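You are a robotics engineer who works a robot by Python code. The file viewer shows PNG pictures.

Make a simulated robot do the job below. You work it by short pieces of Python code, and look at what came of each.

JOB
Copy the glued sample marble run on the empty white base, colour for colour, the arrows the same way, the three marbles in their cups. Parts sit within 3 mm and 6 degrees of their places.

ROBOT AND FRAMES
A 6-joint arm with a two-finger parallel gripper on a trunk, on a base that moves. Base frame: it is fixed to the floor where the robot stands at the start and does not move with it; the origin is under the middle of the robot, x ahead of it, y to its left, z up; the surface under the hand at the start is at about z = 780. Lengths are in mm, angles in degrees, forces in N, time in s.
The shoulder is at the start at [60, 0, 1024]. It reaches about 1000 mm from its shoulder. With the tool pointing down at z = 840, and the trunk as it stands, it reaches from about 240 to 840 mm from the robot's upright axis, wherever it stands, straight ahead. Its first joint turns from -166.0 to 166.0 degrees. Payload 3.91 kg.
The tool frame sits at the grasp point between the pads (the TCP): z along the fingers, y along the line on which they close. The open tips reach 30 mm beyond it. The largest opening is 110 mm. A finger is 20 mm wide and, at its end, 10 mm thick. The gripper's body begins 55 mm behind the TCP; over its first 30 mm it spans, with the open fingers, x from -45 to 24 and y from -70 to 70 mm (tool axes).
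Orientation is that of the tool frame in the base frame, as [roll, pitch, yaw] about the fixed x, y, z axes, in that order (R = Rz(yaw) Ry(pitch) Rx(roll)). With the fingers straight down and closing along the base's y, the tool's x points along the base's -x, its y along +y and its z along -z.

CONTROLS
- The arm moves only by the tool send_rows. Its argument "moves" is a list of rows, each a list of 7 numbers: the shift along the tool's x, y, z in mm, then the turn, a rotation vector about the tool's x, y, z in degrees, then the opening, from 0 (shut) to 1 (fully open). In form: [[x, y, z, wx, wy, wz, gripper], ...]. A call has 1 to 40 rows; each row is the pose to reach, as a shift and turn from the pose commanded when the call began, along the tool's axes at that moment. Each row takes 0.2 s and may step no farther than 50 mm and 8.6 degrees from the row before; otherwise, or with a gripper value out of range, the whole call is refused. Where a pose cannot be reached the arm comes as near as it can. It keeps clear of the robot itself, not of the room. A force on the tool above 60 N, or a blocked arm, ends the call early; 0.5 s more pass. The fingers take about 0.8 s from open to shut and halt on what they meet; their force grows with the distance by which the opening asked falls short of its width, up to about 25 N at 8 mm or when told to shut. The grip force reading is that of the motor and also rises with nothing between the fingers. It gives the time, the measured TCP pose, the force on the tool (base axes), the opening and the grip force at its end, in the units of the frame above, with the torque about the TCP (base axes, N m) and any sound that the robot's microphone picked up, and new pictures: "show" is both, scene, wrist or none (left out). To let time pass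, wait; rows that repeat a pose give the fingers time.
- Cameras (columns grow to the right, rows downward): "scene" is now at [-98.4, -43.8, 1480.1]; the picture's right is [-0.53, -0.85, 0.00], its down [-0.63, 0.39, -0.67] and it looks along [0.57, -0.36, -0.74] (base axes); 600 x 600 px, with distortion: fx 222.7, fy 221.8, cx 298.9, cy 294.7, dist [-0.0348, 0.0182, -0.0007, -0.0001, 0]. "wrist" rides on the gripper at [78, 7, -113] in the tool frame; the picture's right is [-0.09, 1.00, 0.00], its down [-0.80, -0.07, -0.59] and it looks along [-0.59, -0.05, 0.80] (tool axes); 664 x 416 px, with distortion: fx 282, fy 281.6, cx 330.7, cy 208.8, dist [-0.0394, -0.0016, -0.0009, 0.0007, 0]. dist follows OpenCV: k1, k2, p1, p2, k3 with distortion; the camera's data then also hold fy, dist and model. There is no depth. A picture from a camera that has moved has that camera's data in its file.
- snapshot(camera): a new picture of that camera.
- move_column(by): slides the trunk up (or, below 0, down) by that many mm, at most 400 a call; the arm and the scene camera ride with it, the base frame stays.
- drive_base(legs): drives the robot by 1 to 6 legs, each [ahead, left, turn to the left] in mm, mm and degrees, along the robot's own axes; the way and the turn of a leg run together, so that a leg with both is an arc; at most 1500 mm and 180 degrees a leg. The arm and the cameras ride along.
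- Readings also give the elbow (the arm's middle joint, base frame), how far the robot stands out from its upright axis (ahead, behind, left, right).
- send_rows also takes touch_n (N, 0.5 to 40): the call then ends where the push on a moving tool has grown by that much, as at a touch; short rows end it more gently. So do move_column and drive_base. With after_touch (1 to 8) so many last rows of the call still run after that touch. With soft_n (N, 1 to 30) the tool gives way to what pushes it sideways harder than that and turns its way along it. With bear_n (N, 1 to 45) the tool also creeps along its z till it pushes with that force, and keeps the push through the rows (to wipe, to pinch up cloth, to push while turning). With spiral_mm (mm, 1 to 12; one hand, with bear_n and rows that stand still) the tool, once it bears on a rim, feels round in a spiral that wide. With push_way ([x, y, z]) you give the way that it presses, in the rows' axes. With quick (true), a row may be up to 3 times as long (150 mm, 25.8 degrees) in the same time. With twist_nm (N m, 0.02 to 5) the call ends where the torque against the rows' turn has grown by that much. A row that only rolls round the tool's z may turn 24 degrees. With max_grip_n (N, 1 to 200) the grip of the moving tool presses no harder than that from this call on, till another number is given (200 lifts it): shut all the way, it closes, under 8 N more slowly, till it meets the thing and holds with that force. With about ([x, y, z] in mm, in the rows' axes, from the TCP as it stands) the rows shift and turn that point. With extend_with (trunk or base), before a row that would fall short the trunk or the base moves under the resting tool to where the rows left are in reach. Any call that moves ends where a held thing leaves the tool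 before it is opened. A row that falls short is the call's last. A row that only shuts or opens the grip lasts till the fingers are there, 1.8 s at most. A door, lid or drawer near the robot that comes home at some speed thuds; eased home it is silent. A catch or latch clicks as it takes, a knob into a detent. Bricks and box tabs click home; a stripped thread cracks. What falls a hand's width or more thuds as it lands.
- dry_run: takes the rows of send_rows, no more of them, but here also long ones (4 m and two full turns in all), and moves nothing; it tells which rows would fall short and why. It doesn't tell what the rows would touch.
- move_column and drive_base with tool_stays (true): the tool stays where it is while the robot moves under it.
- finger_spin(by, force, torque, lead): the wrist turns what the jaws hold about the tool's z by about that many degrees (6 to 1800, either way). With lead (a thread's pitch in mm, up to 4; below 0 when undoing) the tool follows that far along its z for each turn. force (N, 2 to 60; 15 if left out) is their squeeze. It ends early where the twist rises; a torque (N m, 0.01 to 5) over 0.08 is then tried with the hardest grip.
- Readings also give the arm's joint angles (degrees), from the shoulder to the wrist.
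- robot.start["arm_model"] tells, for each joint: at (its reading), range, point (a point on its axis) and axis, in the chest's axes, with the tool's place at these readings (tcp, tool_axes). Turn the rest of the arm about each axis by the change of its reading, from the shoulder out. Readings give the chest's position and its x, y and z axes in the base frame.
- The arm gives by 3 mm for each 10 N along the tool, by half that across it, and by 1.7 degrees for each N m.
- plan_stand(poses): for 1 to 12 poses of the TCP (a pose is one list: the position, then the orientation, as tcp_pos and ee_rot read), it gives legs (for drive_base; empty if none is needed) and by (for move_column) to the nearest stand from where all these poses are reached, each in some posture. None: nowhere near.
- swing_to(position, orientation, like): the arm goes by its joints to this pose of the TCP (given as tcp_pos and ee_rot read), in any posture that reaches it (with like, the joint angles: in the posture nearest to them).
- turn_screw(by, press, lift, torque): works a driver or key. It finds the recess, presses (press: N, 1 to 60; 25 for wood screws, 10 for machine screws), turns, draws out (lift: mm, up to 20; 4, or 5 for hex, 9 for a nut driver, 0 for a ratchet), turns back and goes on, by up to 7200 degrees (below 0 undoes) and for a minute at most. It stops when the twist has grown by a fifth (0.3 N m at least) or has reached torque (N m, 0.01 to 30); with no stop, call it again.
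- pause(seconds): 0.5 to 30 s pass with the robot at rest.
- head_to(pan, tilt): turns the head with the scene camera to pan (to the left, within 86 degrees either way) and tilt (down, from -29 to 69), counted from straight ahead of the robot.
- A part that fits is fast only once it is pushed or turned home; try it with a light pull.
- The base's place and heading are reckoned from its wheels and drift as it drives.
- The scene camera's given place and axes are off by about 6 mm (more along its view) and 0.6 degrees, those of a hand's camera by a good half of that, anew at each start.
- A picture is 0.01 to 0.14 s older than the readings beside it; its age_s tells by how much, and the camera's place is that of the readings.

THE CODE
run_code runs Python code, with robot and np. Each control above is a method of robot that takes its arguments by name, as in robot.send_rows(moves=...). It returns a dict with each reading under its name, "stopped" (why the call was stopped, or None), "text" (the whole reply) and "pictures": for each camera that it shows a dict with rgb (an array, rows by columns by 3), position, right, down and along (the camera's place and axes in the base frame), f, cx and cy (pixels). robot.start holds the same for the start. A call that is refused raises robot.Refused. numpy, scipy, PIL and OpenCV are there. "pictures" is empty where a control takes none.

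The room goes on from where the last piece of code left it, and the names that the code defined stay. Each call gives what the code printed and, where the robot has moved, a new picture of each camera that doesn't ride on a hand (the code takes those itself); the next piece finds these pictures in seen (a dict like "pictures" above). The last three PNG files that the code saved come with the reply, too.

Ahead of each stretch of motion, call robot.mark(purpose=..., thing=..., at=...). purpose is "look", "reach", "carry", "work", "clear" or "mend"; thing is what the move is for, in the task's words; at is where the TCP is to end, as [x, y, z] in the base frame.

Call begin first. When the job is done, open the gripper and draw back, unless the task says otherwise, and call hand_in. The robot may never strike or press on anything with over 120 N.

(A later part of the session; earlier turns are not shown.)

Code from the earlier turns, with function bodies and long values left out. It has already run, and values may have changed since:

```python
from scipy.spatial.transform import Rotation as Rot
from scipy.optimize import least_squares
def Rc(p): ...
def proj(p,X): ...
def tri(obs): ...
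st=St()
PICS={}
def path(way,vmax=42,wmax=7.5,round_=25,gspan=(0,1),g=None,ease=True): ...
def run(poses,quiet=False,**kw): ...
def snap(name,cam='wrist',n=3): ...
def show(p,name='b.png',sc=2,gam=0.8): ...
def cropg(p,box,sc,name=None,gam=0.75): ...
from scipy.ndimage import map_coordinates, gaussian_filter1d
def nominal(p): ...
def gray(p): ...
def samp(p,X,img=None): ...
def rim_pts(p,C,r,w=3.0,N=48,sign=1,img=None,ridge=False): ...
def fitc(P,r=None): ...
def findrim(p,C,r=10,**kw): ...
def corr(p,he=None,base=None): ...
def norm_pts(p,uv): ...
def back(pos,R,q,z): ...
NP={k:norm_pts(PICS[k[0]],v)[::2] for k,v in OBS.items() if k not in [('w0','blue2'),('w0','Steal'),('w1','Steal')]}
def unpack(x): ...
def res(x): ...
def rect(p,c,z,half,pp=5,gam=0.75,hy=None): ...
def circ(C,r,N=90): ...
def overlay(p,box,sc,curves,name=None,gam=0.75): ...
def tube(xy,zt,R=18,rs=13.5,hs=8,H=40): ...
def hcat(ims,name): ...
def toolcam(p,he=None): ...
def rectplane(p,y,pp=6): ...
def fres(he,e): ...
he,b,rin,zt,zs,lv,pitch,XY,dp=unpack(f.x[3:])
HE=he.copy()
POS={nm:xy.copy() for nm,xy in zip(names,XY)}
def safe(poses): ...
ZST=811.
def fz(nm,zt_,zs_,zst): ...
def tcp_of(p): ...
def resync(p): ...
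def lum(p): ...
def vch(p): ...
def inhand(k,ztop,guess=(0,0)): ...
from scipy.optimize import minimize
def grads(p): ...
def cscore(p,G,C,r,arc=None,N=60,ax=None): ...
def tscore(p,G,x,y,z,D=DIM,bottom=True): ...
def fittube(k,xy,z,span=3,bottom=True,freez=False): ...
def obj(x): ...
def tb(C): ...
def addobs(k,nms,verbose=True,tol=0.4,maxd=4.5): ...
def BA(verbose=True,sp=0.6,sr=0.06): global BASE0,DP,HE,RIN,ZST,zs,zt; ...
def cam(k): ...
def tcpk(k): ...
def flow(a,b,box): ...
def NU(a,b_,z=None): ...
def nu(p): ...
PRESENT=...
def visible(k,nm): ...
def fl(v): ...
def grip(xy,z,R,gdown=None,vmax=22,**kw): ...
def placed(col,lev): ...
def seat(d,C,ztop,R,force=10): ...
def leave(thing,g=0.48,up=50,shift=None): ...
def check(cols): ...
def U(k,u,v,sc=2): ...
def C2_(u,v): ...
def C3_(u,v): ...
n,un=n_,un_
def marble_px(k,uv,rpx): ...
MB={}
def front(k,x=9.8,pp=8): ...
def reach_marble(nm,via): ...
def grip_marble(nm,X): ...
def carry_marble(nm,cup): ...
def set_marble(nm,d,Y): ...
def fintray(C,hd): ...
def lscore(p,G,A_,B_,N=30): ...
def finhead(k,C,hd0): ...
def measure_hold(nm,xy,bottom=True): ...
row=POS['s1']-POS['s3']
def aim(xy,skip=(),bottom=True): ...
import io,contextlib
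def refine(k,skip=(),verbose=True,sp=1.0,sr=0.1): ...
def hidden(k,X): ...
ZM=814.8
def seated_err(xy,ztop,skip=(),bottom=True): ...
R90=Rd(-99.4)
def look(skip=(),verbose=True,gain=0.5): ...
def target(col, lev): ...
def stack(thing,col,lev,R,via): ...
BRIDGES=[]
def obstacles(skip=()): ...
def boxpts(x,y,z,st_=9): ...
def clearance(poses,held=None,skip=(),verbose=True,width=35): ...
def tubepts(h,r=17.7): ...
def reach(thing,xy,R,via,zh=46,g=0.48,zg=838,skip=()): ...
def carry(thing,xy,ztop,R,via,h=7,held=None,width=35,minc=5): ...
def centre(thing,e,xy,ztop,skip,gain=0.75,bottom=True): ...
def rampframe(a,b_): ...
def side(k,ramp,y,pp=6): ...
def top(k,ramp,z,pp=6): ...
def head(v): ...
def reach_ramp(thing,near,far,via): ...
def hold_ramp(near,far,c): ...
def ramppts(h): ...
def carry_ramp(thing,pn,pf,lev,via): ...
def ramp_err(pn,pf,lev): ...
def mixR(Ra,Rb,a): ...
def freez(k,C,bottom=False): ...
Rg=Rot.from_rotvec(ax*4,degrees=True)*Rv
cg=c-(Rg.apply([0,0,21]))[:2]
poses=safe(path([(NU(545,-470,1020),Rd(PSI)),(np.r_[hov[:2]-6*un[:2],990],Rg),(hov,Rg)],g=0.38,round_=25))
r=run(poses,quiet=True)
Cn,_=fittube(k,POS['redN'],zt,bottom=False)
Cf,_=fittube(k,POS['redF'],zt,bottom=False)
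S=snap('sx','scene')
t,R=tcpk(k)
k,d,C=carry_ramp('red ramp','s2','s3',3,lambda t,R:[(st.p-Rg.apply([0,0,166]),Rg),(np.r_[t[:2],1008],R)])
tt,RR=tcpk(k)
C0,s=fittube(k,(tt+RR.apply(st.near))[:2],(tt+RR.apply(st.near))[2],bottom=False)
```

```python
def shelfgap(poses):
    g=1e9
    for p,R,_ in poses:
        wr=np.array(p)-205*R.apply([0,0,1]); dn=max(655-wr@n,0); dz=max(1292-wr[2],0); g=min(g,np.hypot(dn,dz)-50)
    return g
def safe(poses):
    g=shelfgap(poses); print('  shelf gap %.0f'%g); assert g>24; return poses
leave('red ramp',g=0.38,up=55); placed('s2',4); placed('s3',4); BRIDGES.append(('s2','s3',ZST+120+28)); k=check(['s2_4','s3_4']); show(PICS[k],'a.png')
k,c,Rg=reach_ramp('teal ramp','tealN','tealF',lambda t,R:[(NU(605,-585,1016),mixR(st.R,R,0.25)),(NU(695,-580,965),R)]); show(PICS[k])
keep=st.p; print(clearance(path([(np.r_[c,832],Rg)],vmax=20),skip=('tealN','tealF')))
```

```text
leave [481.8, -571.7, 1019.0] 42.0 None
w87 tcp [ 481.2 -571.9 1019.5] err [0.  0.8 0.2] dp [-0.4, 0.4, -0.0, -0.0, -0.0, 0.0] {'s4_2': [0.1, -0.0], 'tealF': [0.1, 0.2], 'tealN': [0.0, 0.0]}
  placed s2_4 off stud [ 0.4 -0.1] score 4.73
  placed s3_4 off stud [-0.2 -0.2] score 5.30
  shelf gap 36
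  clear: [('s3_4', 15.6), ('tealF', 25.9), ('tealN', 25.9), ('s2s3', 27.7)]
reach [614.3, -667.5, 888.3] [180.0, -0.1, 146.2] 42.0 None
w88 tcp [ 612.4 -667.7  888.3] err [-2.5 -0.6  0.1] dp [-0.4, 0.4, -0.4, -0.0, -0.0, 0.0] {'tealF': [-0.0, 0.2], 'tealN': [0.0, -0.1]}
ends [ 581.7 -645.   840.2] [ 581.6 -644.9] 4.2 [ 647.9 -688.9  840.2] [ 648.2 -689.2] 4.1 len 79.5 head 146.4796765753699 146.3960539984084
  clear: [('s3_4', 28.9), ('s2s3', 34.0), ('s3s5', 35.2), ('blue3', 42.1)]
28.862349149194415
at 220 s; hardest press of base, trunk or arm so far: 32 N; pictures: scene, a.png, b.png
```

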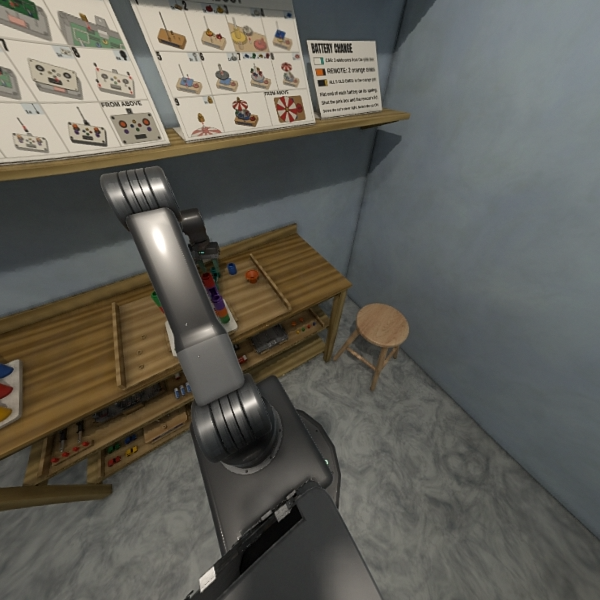

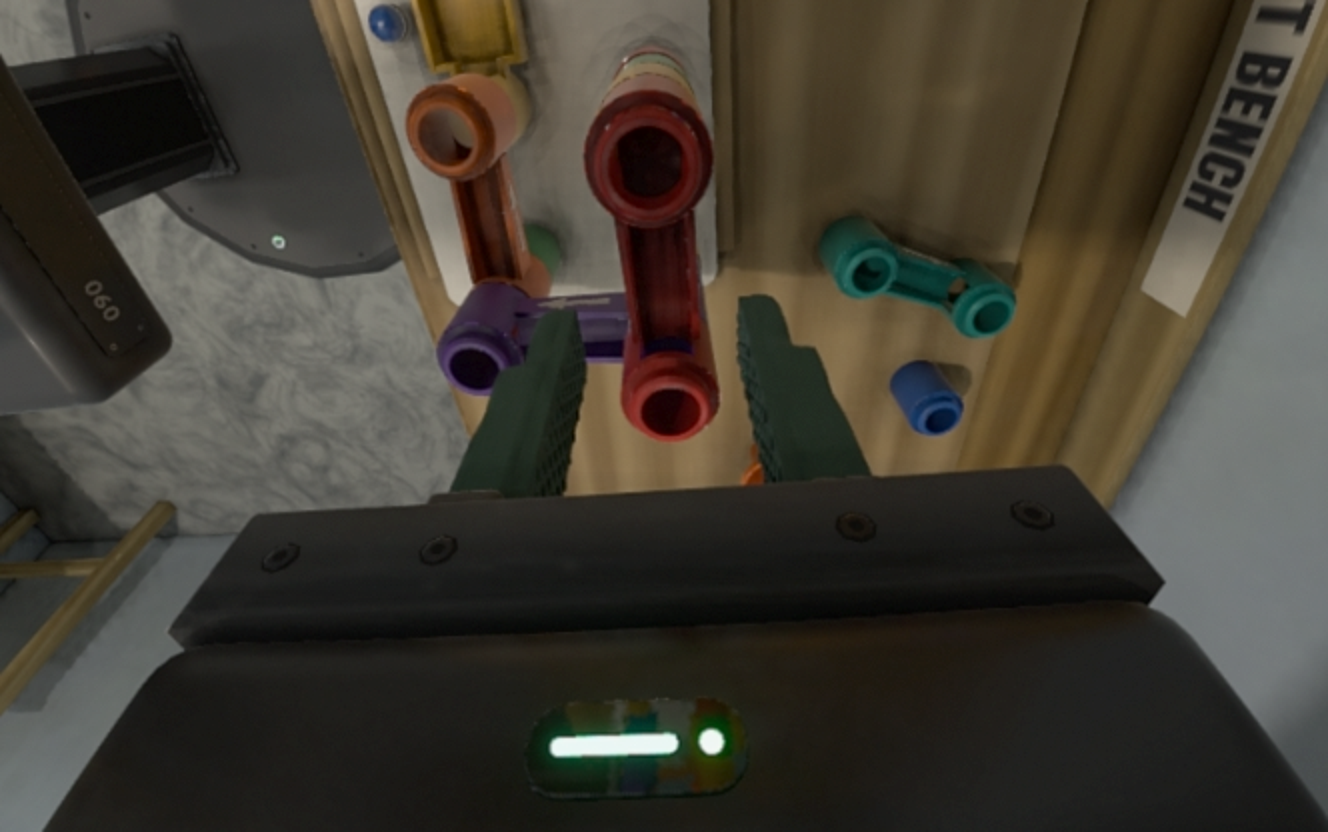

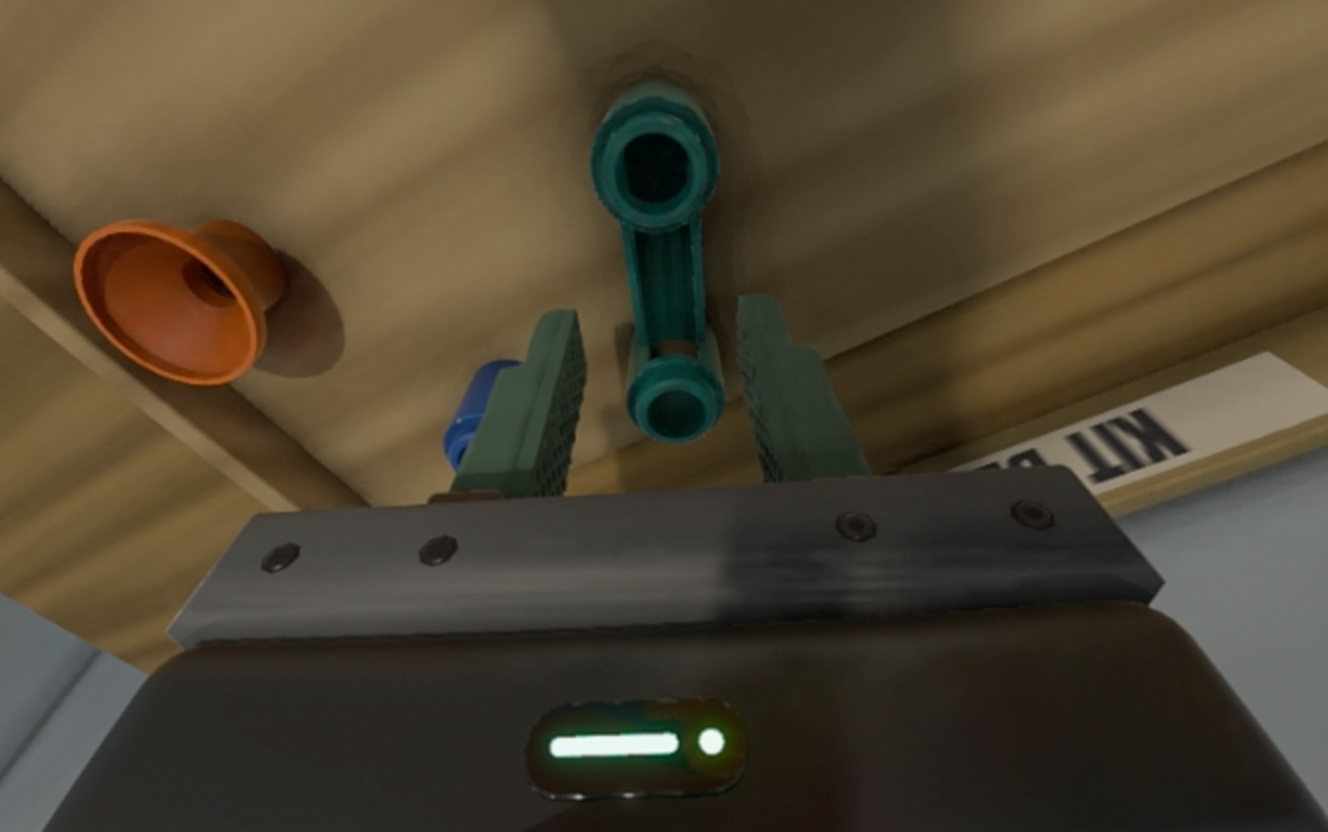

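```python
grip(c,832.5,Rg,gdown=0.35)
k,C=hold_ramp('tealN','tealF',c); tt,RR=tcpk(k); fzv=RR.inv().apply(freez(k,C)-tt); print('free z',fzv)
zz=0.5*(st.near[2]+fzv[2]+1.2); st.near[0]+=(st.near[2]-zz)*0.36; st.near[2]=zz; st.hold=st.near-[40,st.near[1],0]; print(st.near)
k,d,C=carry_ramp('teal ramp','s1','s2',4,lambda t,R:[(st.p+[0,0,75],Rg),(NU(665,-615,985),mixR(Rg,R,0.6)),(NU(572,-625,1040),R),(np.r_[t[:2],1044],R)]); print(d); show(PICS[k])
```

```text
grip [617.1, -665.7, 833.1] open 23.9 F [0.6, 0.7, 0.3] None
w89 tcp [ 617.3 -667.2  831.9] err [ 2.4 -0.1 -0.6] dp [0.0, 0.0, 0.0, 0.0, 0.0, 0.0] {}
near end in hand [40.6 -0.2 -8.6] score 4.11 open 23.9
free z [40.7 -0.2 -8.7]
[40.4 -0.2 -8. ]
  shelf gap 33
  clear: [('s2_4', 7.5), ('s1_4', 7.5), ('s2s3', 19.5), ('s3_4', 28.8)]
carry [497.5, -492.9, 1017.4] open 23.9 None
w90 tcp [ 496.7 -492.9 1017.5] err [ 1.5  0.9 -1. ] dp [-1.0, 0.7, 0.3, -0.0, -0.0, -0.0] {'s4_2': [0.1, -0.1], 'c1*': [0.2, 0.8]}
near [ 503.3 -452.9 1025.5] fit-pred [0.  0.3 0. ] to [ 501.9 -453.9] far [ 490.1 -531.9 1025.7] to [ 488.6 -532.9] rot [-179.8    0.1   80.4]
[-0.7 -0.5  0. ]
at 226 s; hardest press of base, trunk or arm so far: 32 N; pictures: scene, b.png
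```

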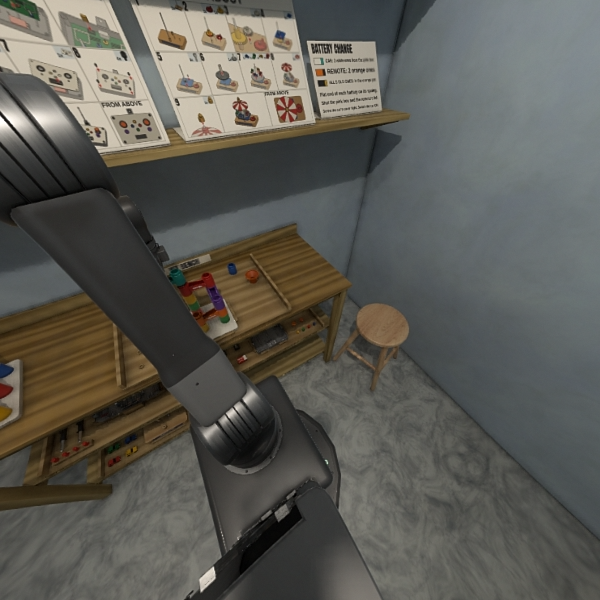

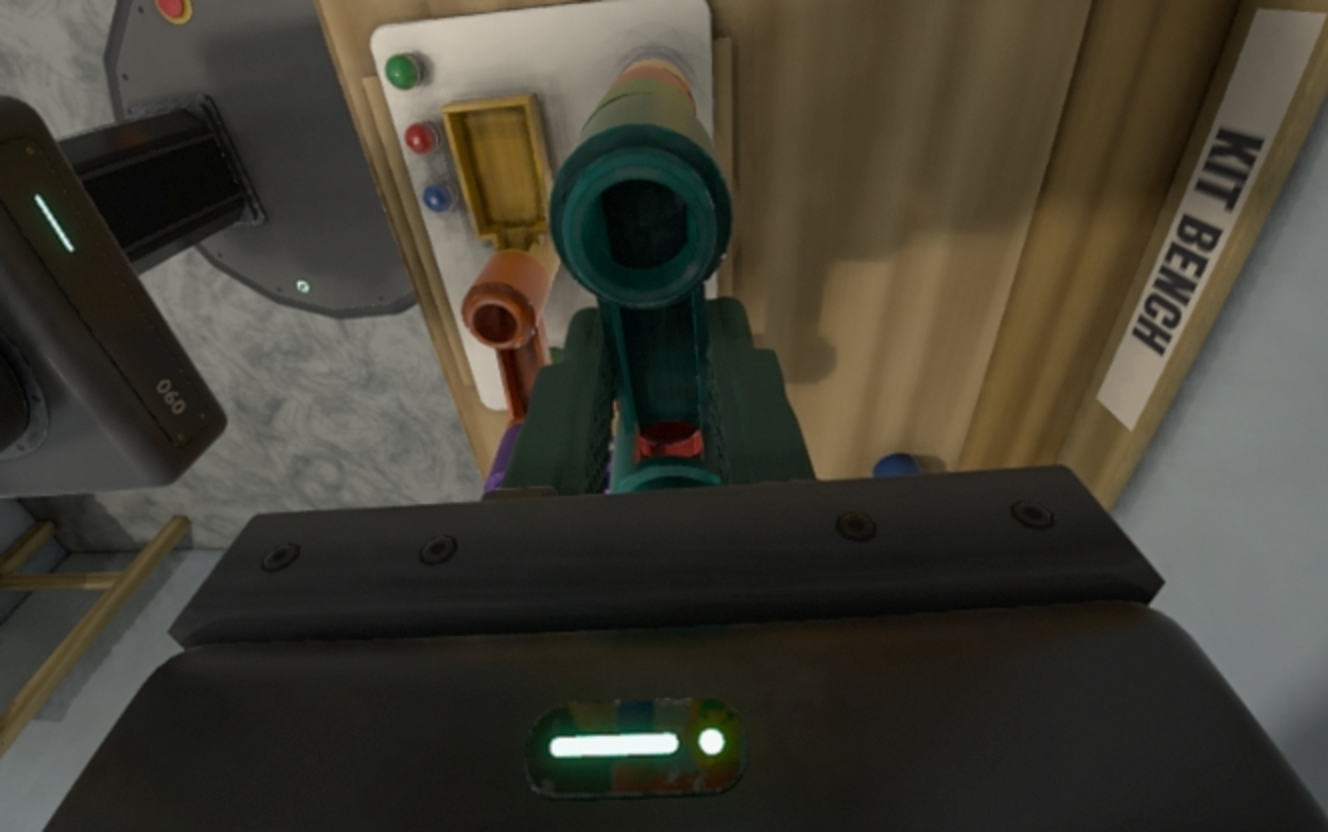

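```python
eu=np.r_[row/np.linalg.norm(row),0]; en=np.array([eu[1],-eu[0],0]); O2=np.r_[POS['s2'],0]; ZB=ZST-7.4
def BP(a,b_,z=ZB): return O2+a*en+b_*eu+[0,0,z]
EDG=dict(far=[en,eu,31.0,(-95,105)],near=[en,eu,-136.,(-95,105)],left=[eu,en,120.,(-120,15)],right=[eu,en,-108.,(-120,15)])
def edge_obs(k,nm,w=2.5):
    nv,tv,off,(a,b_)=EDG[nm]; p=cam(k); G=grads(k); out=[]
    side_=np.sign(off)
    if side_*((p['position']-O2)@nv-off)>8: return np.zeros((0,2)),np.zeros(0)
    for s_ in np.arange(a,b_,6.):
        X=O2+[0,0,ZB]+tv*s_+np.outer(off+np.arange(-w,w+.01,.1),nv)
        if ((X-p['position'])@p['along']).min()<50: continue
        uv=proj(p,X)
        if uv[:,0].min()<4 or uv[:,0].max()>660 or uv[:,1].min()<4 or uv[:,1].max()>225: continue
        I=np.stack([map_coordinates(np.sqrt(p['rgb'][...,c].astype(float)+4),uv.T[::-1],order=3,prefilter=False) for c in range(3)],-1) if 0 else None
        rgb=np.stack([map_coordinates(p['rgb'][...,c].astype(np.float32),uv.T[::-1],order=1) for c in range(3)],-1)
        inn,outc=(rgb[0],rgb[-1]) if side_>0 else (rgb[-1],rgb[0])
        if not(inn.min()>70 and inn.min()/inn.max()>0.8 and outc[2]/outc[0]<0.72 and outc[0]>outc[1]>outc[2] and outc[1]/outc[0]>0.7 and outc[2]/outc[0]>0.35): continue
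        g=-side_*gaussian_filter1d(rgb[:,2],4,order=1,mode='nearest'); j=g.argmax()
        if 4<j<len(g)-5: out.append((*uv[j],off-w+.1*j))
    out=np.array(out).reshape(-1,3); return out[:,:2],out[:,2]
for nm in EDG:
    vals=[]
    for kk in('w13','w14','w17','w21','w22','w26','w27','w43','w44','w45','w48','w49','w54','w55','w65','w66','w70','w74','w76','w80','w82','w85','w87','w90'):
        uv,o=edge_obs(kk,nm,w=4)
        if len(o)>4: vals.append((kk,round(float(np.median(o)),1),len(o)))
    print(nm,vals); EDG[nm][2]=float(np.median([v[1] for v in vals]))
```

```text
far [('w13', 29.9, 6), ('w14', 29.9, 8), ('w45', 30.0, 17), ('w65', 30.0, 9), ('w66', 30.2, 19), ('w82', 30.3, 6), ('w90', 30.2, 11)]
near [('w43', -135.9, 12), ('w44', -136.1, 8), ('w45', -136.6, 17), ('w48', -136.5, 18), ('w49', -136.4, 18), ('w54', -136.3, 26), ('w55', -136.5, 23), ('w65', -136.3, 17), ('w66', -136.2, 19), ('w70', -136.3, 15), ('w85', -136.8, 16), ('w87', -136.7, 23), ('w90', -136.5, 29)]
left [('w13', 120.0, 12), ('w14', 119.8, 12), ('w21', 119.8, 16), ('w22', 119.5, 11), ('w26', 119.6, 10), ('w27', 119.6, 10), ('w74', 119.8, 18), ('w76', 119.8, 18), ('w80', 120.6, 14), ('w82', 120.7, 15)]
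right [('w13', -109.8, 17), ('w14', -109.6, 17), ('w17', -109.5, 14), ('w21', -109.6, 8), ('w22', -109.6, 7), ('w26', -109.5, 6), ('w27', -109.7, 6), ('w48', -109.5, 5), ('w74', -109.1, 6), ('w76', -109.2, 6)]
at 226 s; hardest press of base, trunk or arm so far: 32 N; pictures: none, as the robot has not moved
```

```python
CUP={c_:MB[c_].copy() for c_ in('c1','c2','c3')}
MOFF=dict(c1=np.array([-0.1,0.3]),c2=np.array([0.2,0.25]),c3=np.array([-0.2,0.25]))
def refine(k,skip=(),verbose=True,sp=1.0,sr=0.1):
    DP.pop(k,None)
    nms=[a for a in sorted(PRESENT) if a not in skip and visible(k,a)]
    with contextlib.redirect_stdout(io.StringIO()): addobs(k,nms,tol=0.2,maxd=5)
    use=[a for a in nms if (k,a) in NP]; pts={}; p=cam(k)
    for a in nms:
        if a in use or len(a)==2: continue
        z=fz(a,zt,zs,ZST); C,s=fittube(k,POS[a],z,span=3.75,bottom=False)
        s0=np.median([tscore(p,grads(k),C[0]+2.5*np.cos(t),C[1]+2.5*np.sin(t),z,bottom=False) for t in np.arange(6)*1.047])
        if s>1.22*s0 and np.linalg.norm(C[:2]-POS[a])<4 and not hidden(k,np.r_[POS[a],z]): pts[a]=(np.r_[POS[a],z],norm_pts(p,proj(p,C)))
    for cup in('c1','c2','c3'):
        M=np.r_[MB[cup][:2]+MOFF[cup],ZM]
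        if (M-p['position'])@p['along']<40: continue
        uv=proj(p,M)[0]; rp=7*282/np.linalg.norm(M-p['position'])
        if not(12<uv[0]<650 and 10<uv[1]<225) or hidden(k,M): continue
        x=marble_px(k,uv,rp); col=p['rgb'][int(x[1])-2:int(x[1])+3,int(x[0])-2:int(x[0])+3].reshape(-1,3).mean(0)
        if abs(x[2]/rp-1)<0.2 and col.argmax()==dict(c1=1,c2=0,c3=2)[cup] and np.hypot(*(x[:2]-uv))<5: pts[cup]=(M,norm_pts(p,[x[:2]]))
    ed={}
    for nm in EDG:
        uv,o=edge_obs(k,nm,w=4)
        if len(o)>4: ed[nm]=norm_pts(p,uv)
    pos0,R0_=np.array(PICS[k]['position'],float),Rc(PICS[k])
    def rs(d):
        h=HE+d; pos=pos0+R0_@h[:3]; R=R0_@Rot.from_rotvec(h[3:],degrees=True).as_matrix(); out=[d/[sp,sp,sp,sr,sr,sr]]
        for a in use:
            P,t=back(pos,R,NP[k,a],fz(a,zt,zs,ZST)); out.append((np.hypot(*(P[:,:2]-POS[a]).T)-10.4)/t*282/1.5)
        for a,(X,q) in pts.items():
            P,t=back(pos,R,q,X[2]); out.append((P[0,:2]-X[:2])/t[0]*282/0.5)
        for nm,q in ed.items():
            P,t=back(pos,R,q,ZB); out.append(((P-O2)@EDG[nm][0]-EDG[nm][2])/t*282/1.3)
        return np.concatenate(out)
    f=least_squares(rs,np.zeros(6),loss='soft_l1'); DP[k]=f.x; ds={}; cp,cR=cam(k)['position'],Rc(cam(k))
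    for a in use:
        P,t=back(cp,cR,NP[k,a],fz(a,zt,zs,ZST)); c,rr,e=fitc(P); ds[a]=np.round(c-POS[a],1).tolist()
    for a,(X,q) in pts.items():
        P,t=back(cp,cR,q,X[2]); ds[a+'*']=np.round(P[0,:2]-X[:2],1).tolist()
    for nm,q in ed.items():
        P,t=back(cp,cR,q,ZB); ds[nm]=round(float(np.median((P-O2)@EDG[nm][0]-EDG[nm][2])),1)
    if verbose: print(k,'dp',np.round(f.x,2).tolist(),'tcp',tcpk(k)[0],'read',PICS[k]['tcp'],ds)
    return ds
t_old=tcpk(k)[0]; refine(k,skip=st.sk); dt=tcpk(k)[0]-t_old; print(dt)
assert np.linalg.norm(dt)<2
gap=seat(d-0.6*dt*[1,1,0]+[-0.4,-0.1,0],C,ZST+160,st.Rp,force=12)
e=ramp_err('s1','s2',4); show(PICS[st.k])
```

```text
w90 dp [-1.08, 0.69, 0.66, -0.05, -0.0, -0.07] tcp [ 496.6 -493.1 1017.3] read [ 497.5 -492.9 1017.4] {'s4_2': [0.1, -0.2], 'c1*': [0.2, 0.3], 'c2*': [-1.5, 0.3], 'far': 0.1, 'near': 0.0, 'left': -0.0}
[-0.1 -0.2 -0.3]
seat [495.5, -492.8, 1004.0] expected z 1003.6 gap 0.4 F [-0.1, 0.2, 0.4] M [0.04, -0.02, -0.02] stopped in row 7: the force on the tool  []
w91 tcp [ 494.8 -494.3 1003.4] err [-0.1 -0.4 -0.4] dp [-0.4, 0.0, 1.1, -0.0, 0.0, -0.0] {'s4_2': [0.1, -0.3], 'c1*': [0.0, 0.3], 'c2*': [-1.4, 0.2], 'c3*': [-1.2, 0.2], 'far': 0.2, 'near': 0.1}
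  seated: near off [-0.7 -0.2] far off [-0.2 -0.4] tops 1011.2 1011.6 vs 1011.6 fit-pred [0.1 0.3 0. ]
at 228 s; hardest press of base, trunk or arm so far: 32 N; pictures: scene, b.png
```

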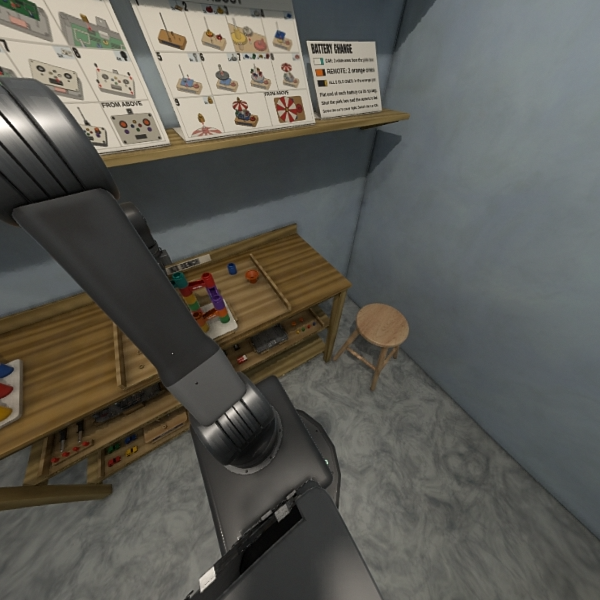

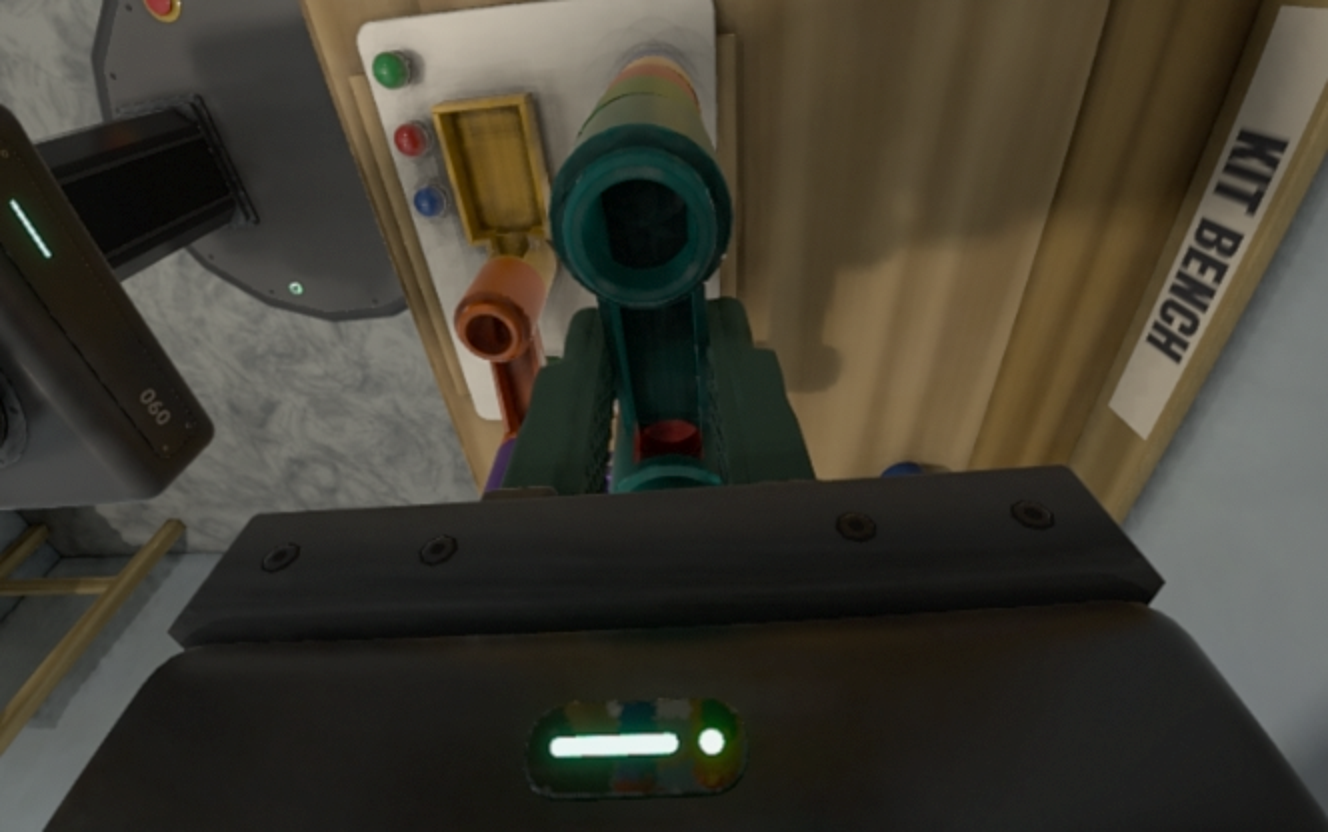

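```python
leave('teal ramp',g=0.38,up=56); placed('s1',5); placed('s2',5); BRIDGES.append(('s1','s2',ZST+160+28)); k=check(['s1_5','s2_5']); show(PICS[k],'a.png')
k=reach('blue tube',POS['blue3'],R90,lambda t:[(NU(568,-560,1058),R90),(NU(610,-630,1000),R90),(t+[0,0,35],R90)])
C,s=fittube(k,POS['blue3'],zt); print(C,s,POS['blue3']); assert np.linalg.norm(C[:2]-POS['blue3'])<2.5; kb=k
grip(C,837.5,R90,gdown=0.45)
k,C=measure_hold('blue3',C); tt,RR=tcpk(k); print('free z',RR.inv().apply(freez(k,C,True)-tt))
xy=target('s1',5)
carry('blue tube',xy,ZST+200,R90,lambda t:[(st.p+[0,0,75],R90),(NU(600,-630,1010),R90),(NU(562,-545,1082),R90),(t+[0,0,20],R90)])
k,d,C=aim(xy,skip=('s1_5',)); print(d); show(PICS[k])
```

```text
leave [494.0, -494.7, 1060.9] 41.8 None
w92 tcp [ 493.8 -494.4 1060.7] err [-1.1 -0.5  1.1] dp [-1.2, -0.5, 0.8, -0.0, -0.0, -0.0] {'s4_2': [0.2, -0.4], 'c1*': [0.1, 0.4], 'c2*': [-1.0, 0.3], 'c3*': [-1.1, -0.1], 'far': 0.4, 'near': 0.0, 'right': 0.3}
  placed s1_5 off stud [ 0.3 -0.1] score 4.69
  placed s2_5 off stud [0.7 0. ] score 5.64
  shelf gap 38
  clear: [('s2_5', 18.0), ('blue3', 18.1), ('s1_5', 29.7), ('s1s2', 30.9)]
reach [623.2, -759.3, 887.1] [180.0, 0.4, 80.5] 52.1 None
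w93 tcp [ 622.  -760.9  887.8] err [-0.1 -1.4  1.6] dp [-0.1, 0.7, 0.3, -0.0, -0.0, -0.0] {'blue3': [0.0, 0.0]}
[ 622.1 -759.4  840.2] 5.044753427177667 [ 622.1 -759.6]
grip [623.6, -758.3, 836.1] open 36.2 F [0.1, -0.3, 0.6] None
w94 tcp [ 622.1 -759.2  838.4] err [0.1 0.2 0.9] dp [0.0, 0.0, 0.0, 0.0, 0.0, 0.0] {}
hold [ 0.2  0.1 -1.8] score 4.29
free z [ 0.5  0.  -2.3]
  shelf gap 35
  clear: [('s1_5', 7.0), ('s1s2', 19.0), ('s2_5', 25.6), ('s3_4', 39.6)]
carry [501.9, -453.2, 1063.2] open 36.2 None
w95 tcp [ 501.1 -453.8 1062.9] err [-0.9  0.4 -1.4] dp [-0.7, 0.5, 0.8, -0.1, -0.0, -0.0] {'s4_2': [-0.2, -0.2], 'c1*': [0.2, 0.3], 'c2*': [-0.6, 0.2], 'c3*': [-0.9, 0.3], 'far': 0.2, 'near': 0.1}
held top [ 501.2 -453.6 1064.7] fit [ 501.4 -453.6 1064.7] target [ 502.2 -454.1] rot [180.    0.1  80.5]
[ 0.4 -0.2  0. ]
at 238 s; hardest press of base, trunk or arm so far: 32 N; pictures: scene, a.png, b.png
```

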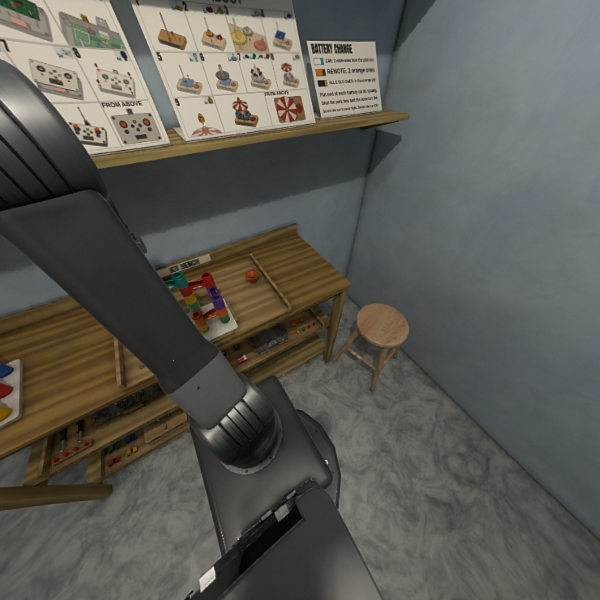

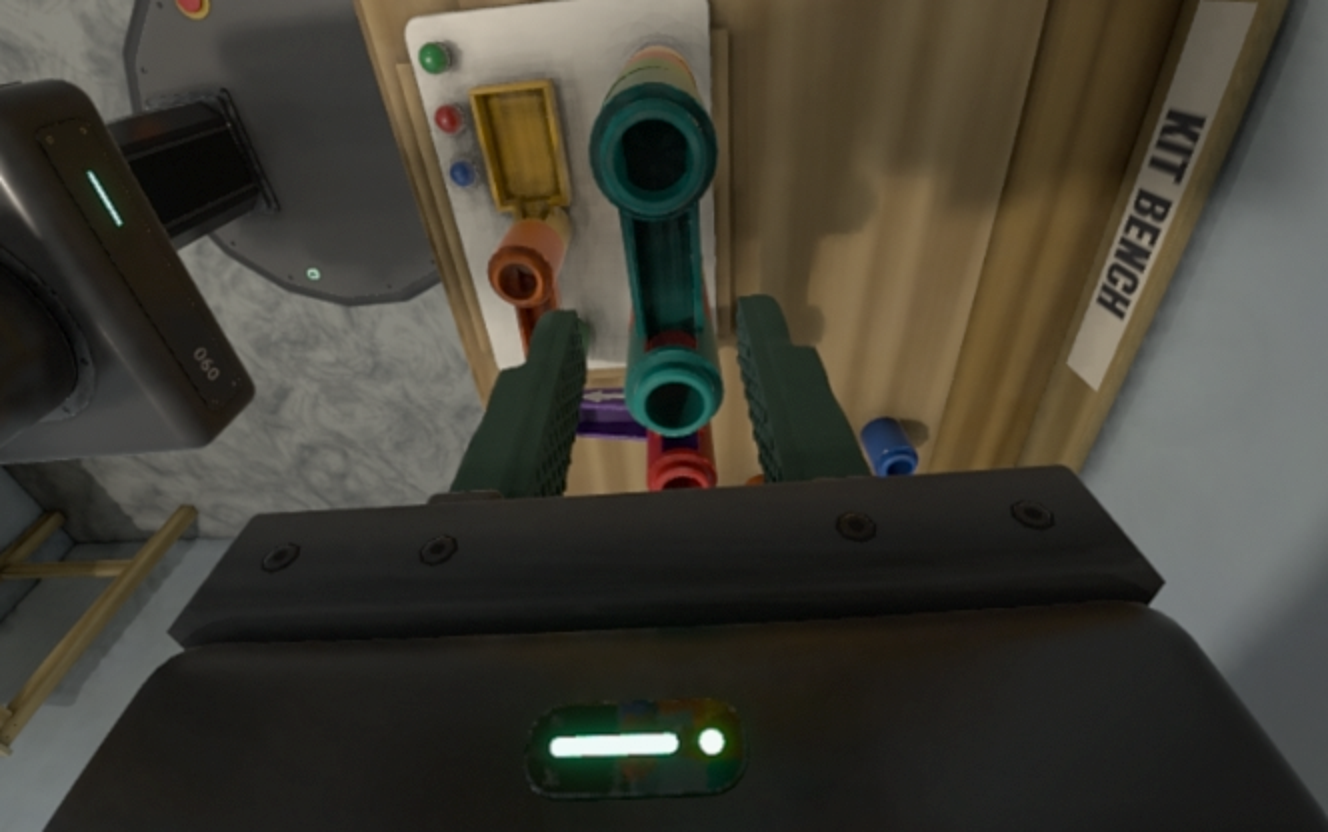

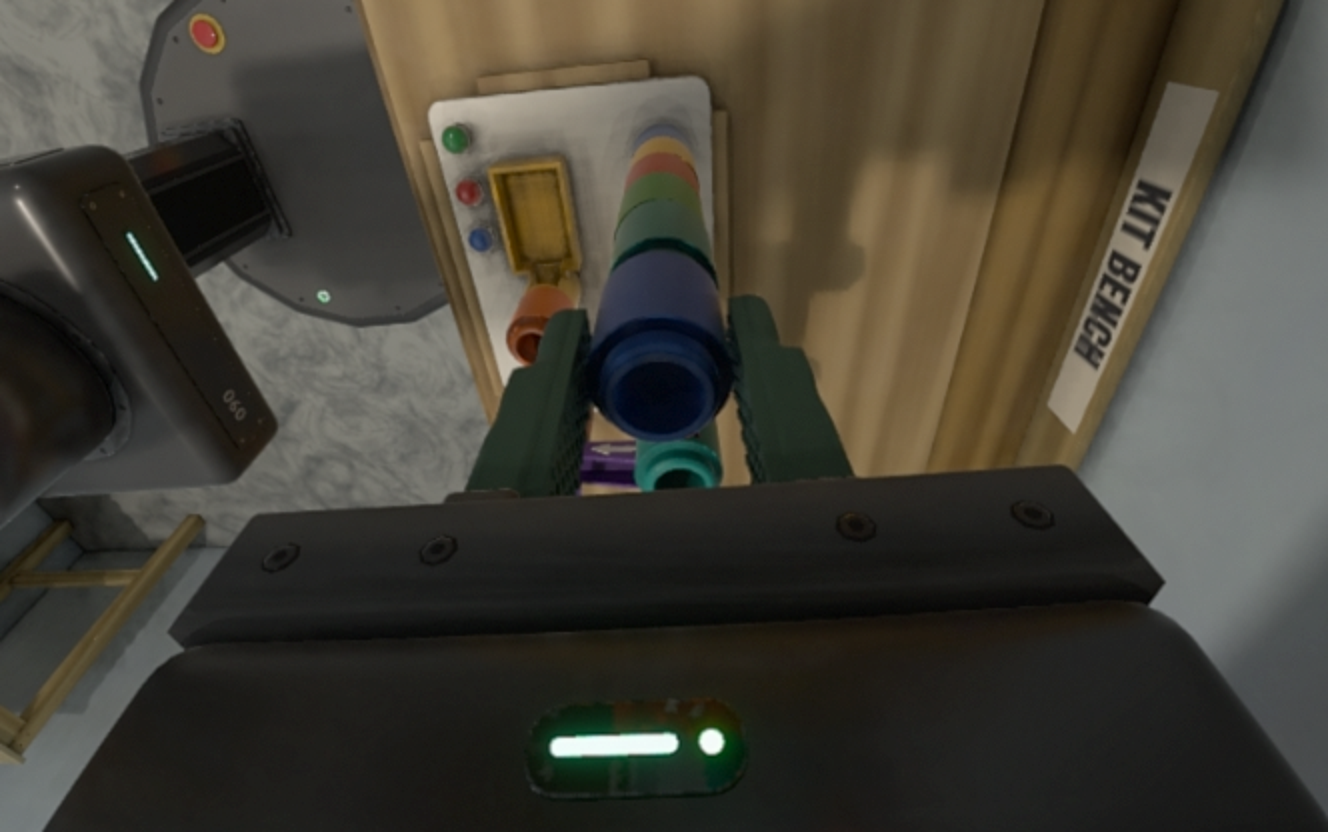

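```python
gap=seat(d+[-0.3,0,0],C,ZST+200,R90)
e,dz=seated_err(POS['s1'],ZST+200,skip=('s1_5',))
fk=['w67','w88','w93','w14','w76','w82']
obs=[(cam('w67'),164,133),(cam('w88'),85,151),(cam('w76'),186,210),(cam('w82'),73,176),(cam('w14'),52,235)]
X,e_=tri(obs); print(X,nu(X),e_)
cs=[(cam(a),grads(a)) for a in('w67','w88','w76','w82','w14')]
def fo(x): return -sum(cscore(p,G,x[:3],x[3])+cscore(p,G,x[:3],x[4]) for p,G in cs)
best=None
for r0 in(29,30,31,32):
    for z0 in(-3,0,3):
        f_=minimize(fo,np.r_[X+[0,0,z0],r0,r0-2.2],method='Powell',options=dict(xtol=.02,maxiter=5))
        if best is None or f_.fun<best.fun: best=f_
print(best.x,best.fun); FC=best.x[:3].copy(); FR=max(best.x[3:]); FRi=min(best.x[3:])
def funnelc(C): return [circ(C,FR,70),circ(C,FRi,70),circ(np.r_[C[:2],C[2]-(FC[2]-(zt-47.5))],17.7,50)]
hcat([overlay(cam('w14'),np.array((5,190,110,275)),7,funnelc(FC)),overlay(cam('w88'),np.array((25,95,160,205)),5.4,funnelc(FC))],'a.png')
hcat([cropg(PICS['w13'],(0,215,90,305),7),cropg(PICS['w2'],(435,170,525,245),8)],'b.png')
```

```text
seat [503.7, -454.6, 1047.6] expected z 1049.8 gap -2.2 F [0.7, -0.1, 2.0] M [-0.02, 0.0, 0.01] stopped in row 6: the force on the tool  []
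w96 tcp [ 503.  -454.7 1048.4] err [ 1.3 -0.4  0.8] dp [-0.5, 0.3, 0.3, -0.0, -0.0, -0.0] {'c1*': [-0.0, 0.3], 'c2*': [-0.6, -0.0], 'c3*': [-0.8, 0.0], 'far': 0.2, 'near': 0.3}
  seated: off [ 1.1 -0.5] top 1050.2 vs 1051.6
[ 512.3 -797.8  829. ] [ 635.7 -703.9] [array([-0.5,  2.2]), array([0.2, 0.1]), array([0.6, 0.5]), array([ 0.1, -0.9]), array([0.8, 0.3])]
[ 513.6 -798.   832.9   26.5   26.5] -13.333654595632924
at 241 s; hardest press of base, trunk or arm so far: 32 N; pictures: scene, a.png, b.png
```

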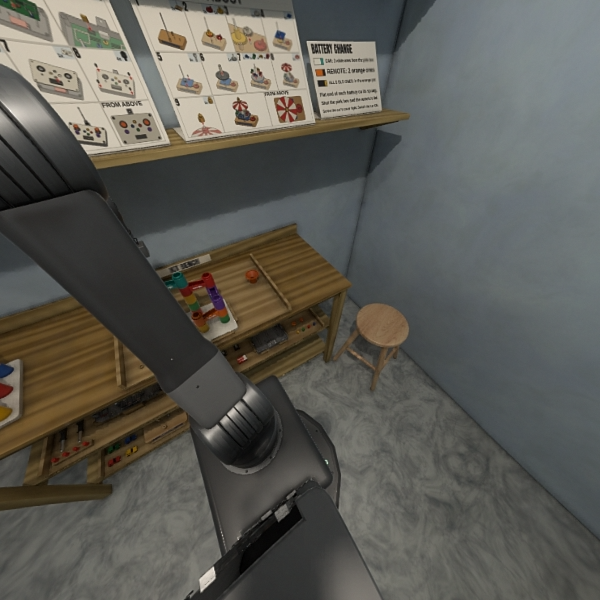

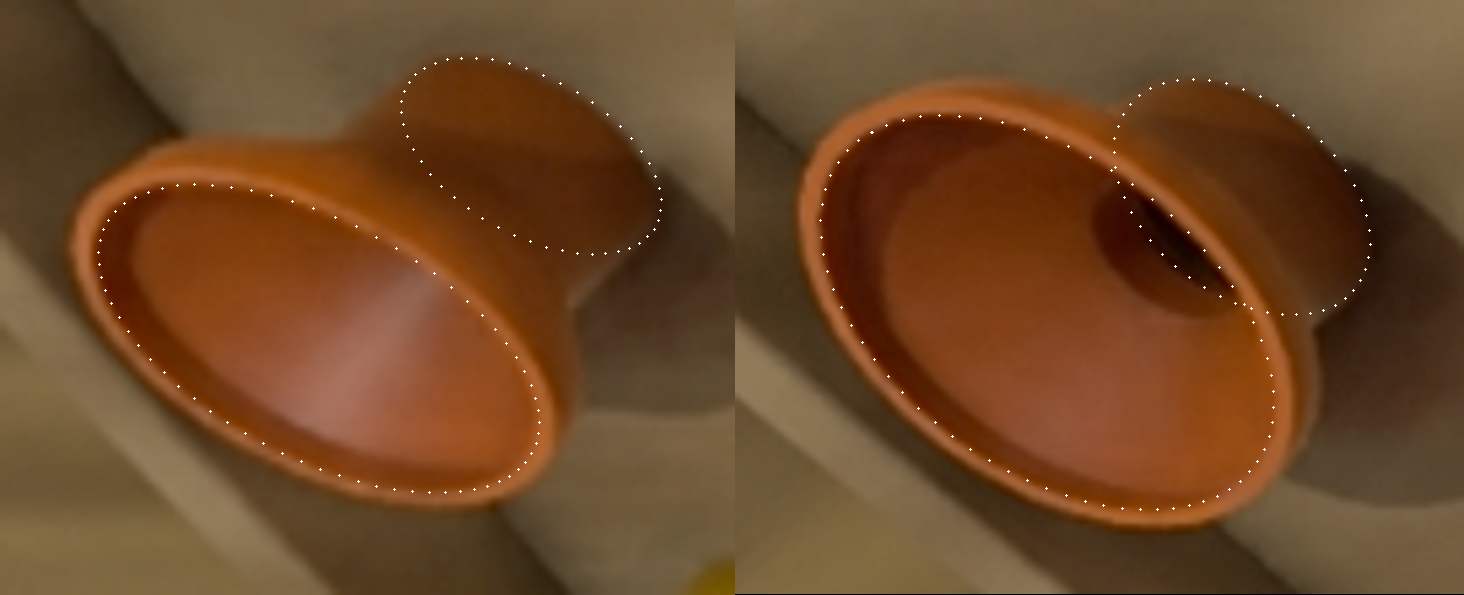

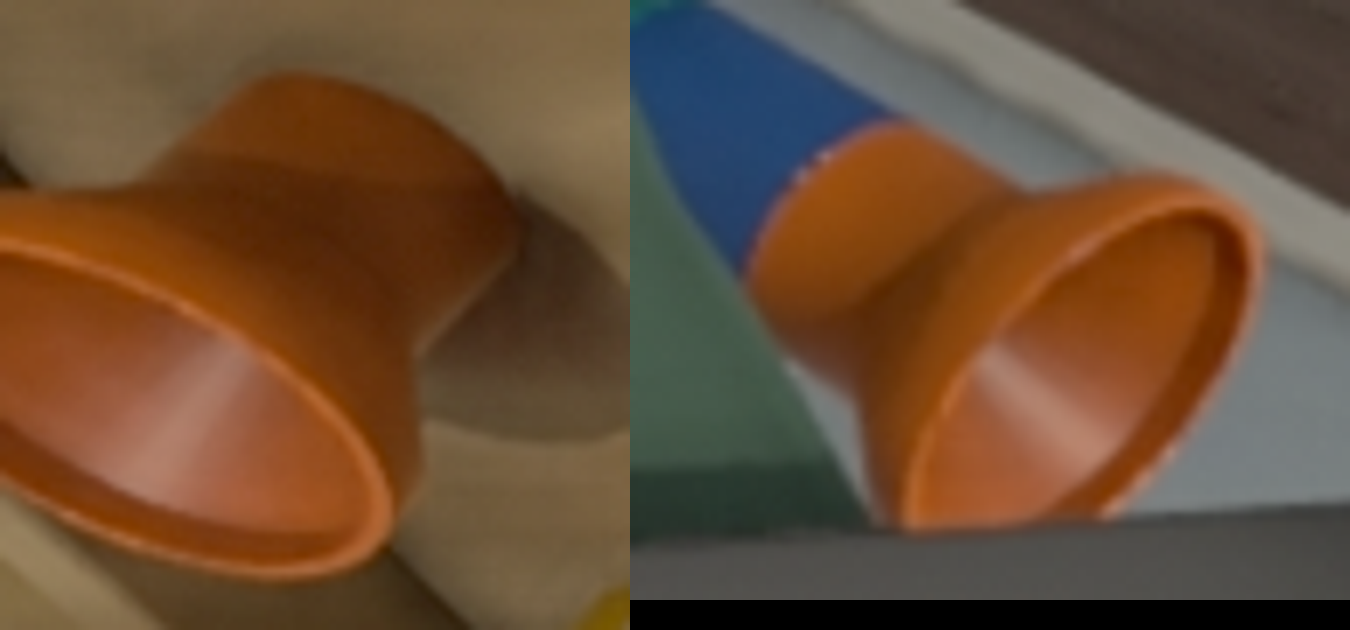

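```python
FRi=26.5; FR=29.0; FH=FC[2]-(zt-47.5); POS['funnel']=FC[:2].copy()
leave('blue tube',up=50); placed('s1',6); k=check(['s1_6']); show(PICS[k],'a.png')
k=reach('orange funnel',POS['funnel'],R90,lambda t:[(NU(562,-500,1098),R90),(NU(585,-650,1020),R90),(t+[0,0,35],R90)],zh=52,g=0.69,zg=848)
def fitfun(k,C,free=False):
    p=cam(k); G=grads(k); sc=lambda X:cscore(p,G,X,FRi,N=80)+cscore(p,G,X,FR,N=80)*0.7
    b_=max(((sc(C+[a,c_,0]),a,c_) for a in np.arange(-3,3.1,.5) for c_ in np.arange(-3,3.1,.5))); x0=C[:2]+b_[1:]
    f_=minimize(lambda x:-sc(np.r_[x,C[2]]),x0,method='Nelder-Mead',options=dict(initial_simplex=[x0,x0+[.3,0],x0+[0,.3]],xatol=.02,fatol=1e-4)); X=np.r_[f_.x,C[2]]
    if free:
        o=p['position']; P=lambda x:o+(X+np.r_[x[:2],0]-o)*(1+x[2]/np.linalg.norm(X-o))
        f_=minimize(lambda x:-sc(P(x)),np.zeros(3),method='Nelder-Mead',options=dict(initial_simplex=[[0,0,0],[.3,0,0],[0,.3,0],[0,0,1]],xatol=.02,fatol=1e-4)); X=P(f_.x)
    return X
C=fitfun(k,FC); print(C,FC,fitfun(k,FC,True)); overlay(cam(k),np.array((180,40,490,260)),4,funnelc(C),'b.png');
```

```text
leave [505.0, -453.1, 1099.1] 52.4 None
w97 tcp [ 503.1 -453.8 1099.5] err [1.4 0.5 1.5] dp [-0.1, -0.1, 0.5, 0.1, 0.0, -0.0] {'s2_5': [0.1, 0.2], 's5_3': [-0.0, -0.5], 'c1*': [0.1, 0.1], 'c2*': [-0.9, -0.1], 'c3*': [-0.9, 0.1], 'far': 0.6, 'near': 0.0, 'right': -0.4}
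  placed s1_6 off stud [1.4 0.4] score 4.79
  shelf gap 36
  clear: [('funnel', 12.4), ('s1_6', 18.6), ('s2_5', 56.7), ('railR', 59.3)]
reach [513.8, -797.2, 892.2] [179.7, 0.1, 80.7] 75.4 None
w98 tcp [ 513.3 -796.8  892.7] err [-0.2  1.2  0.5] dp [0.0, 0.0, 0.0, 0.0, 0.0, 0.0] {}
[ 514.6 -796.9  832.9] [ 513.6 -798.   832.9] [ 514.9 -796.1  834.8]
at 246 s; hardest press of base, trunk or arm so far: 32 N; pictures: scene, a.png, b.png
```

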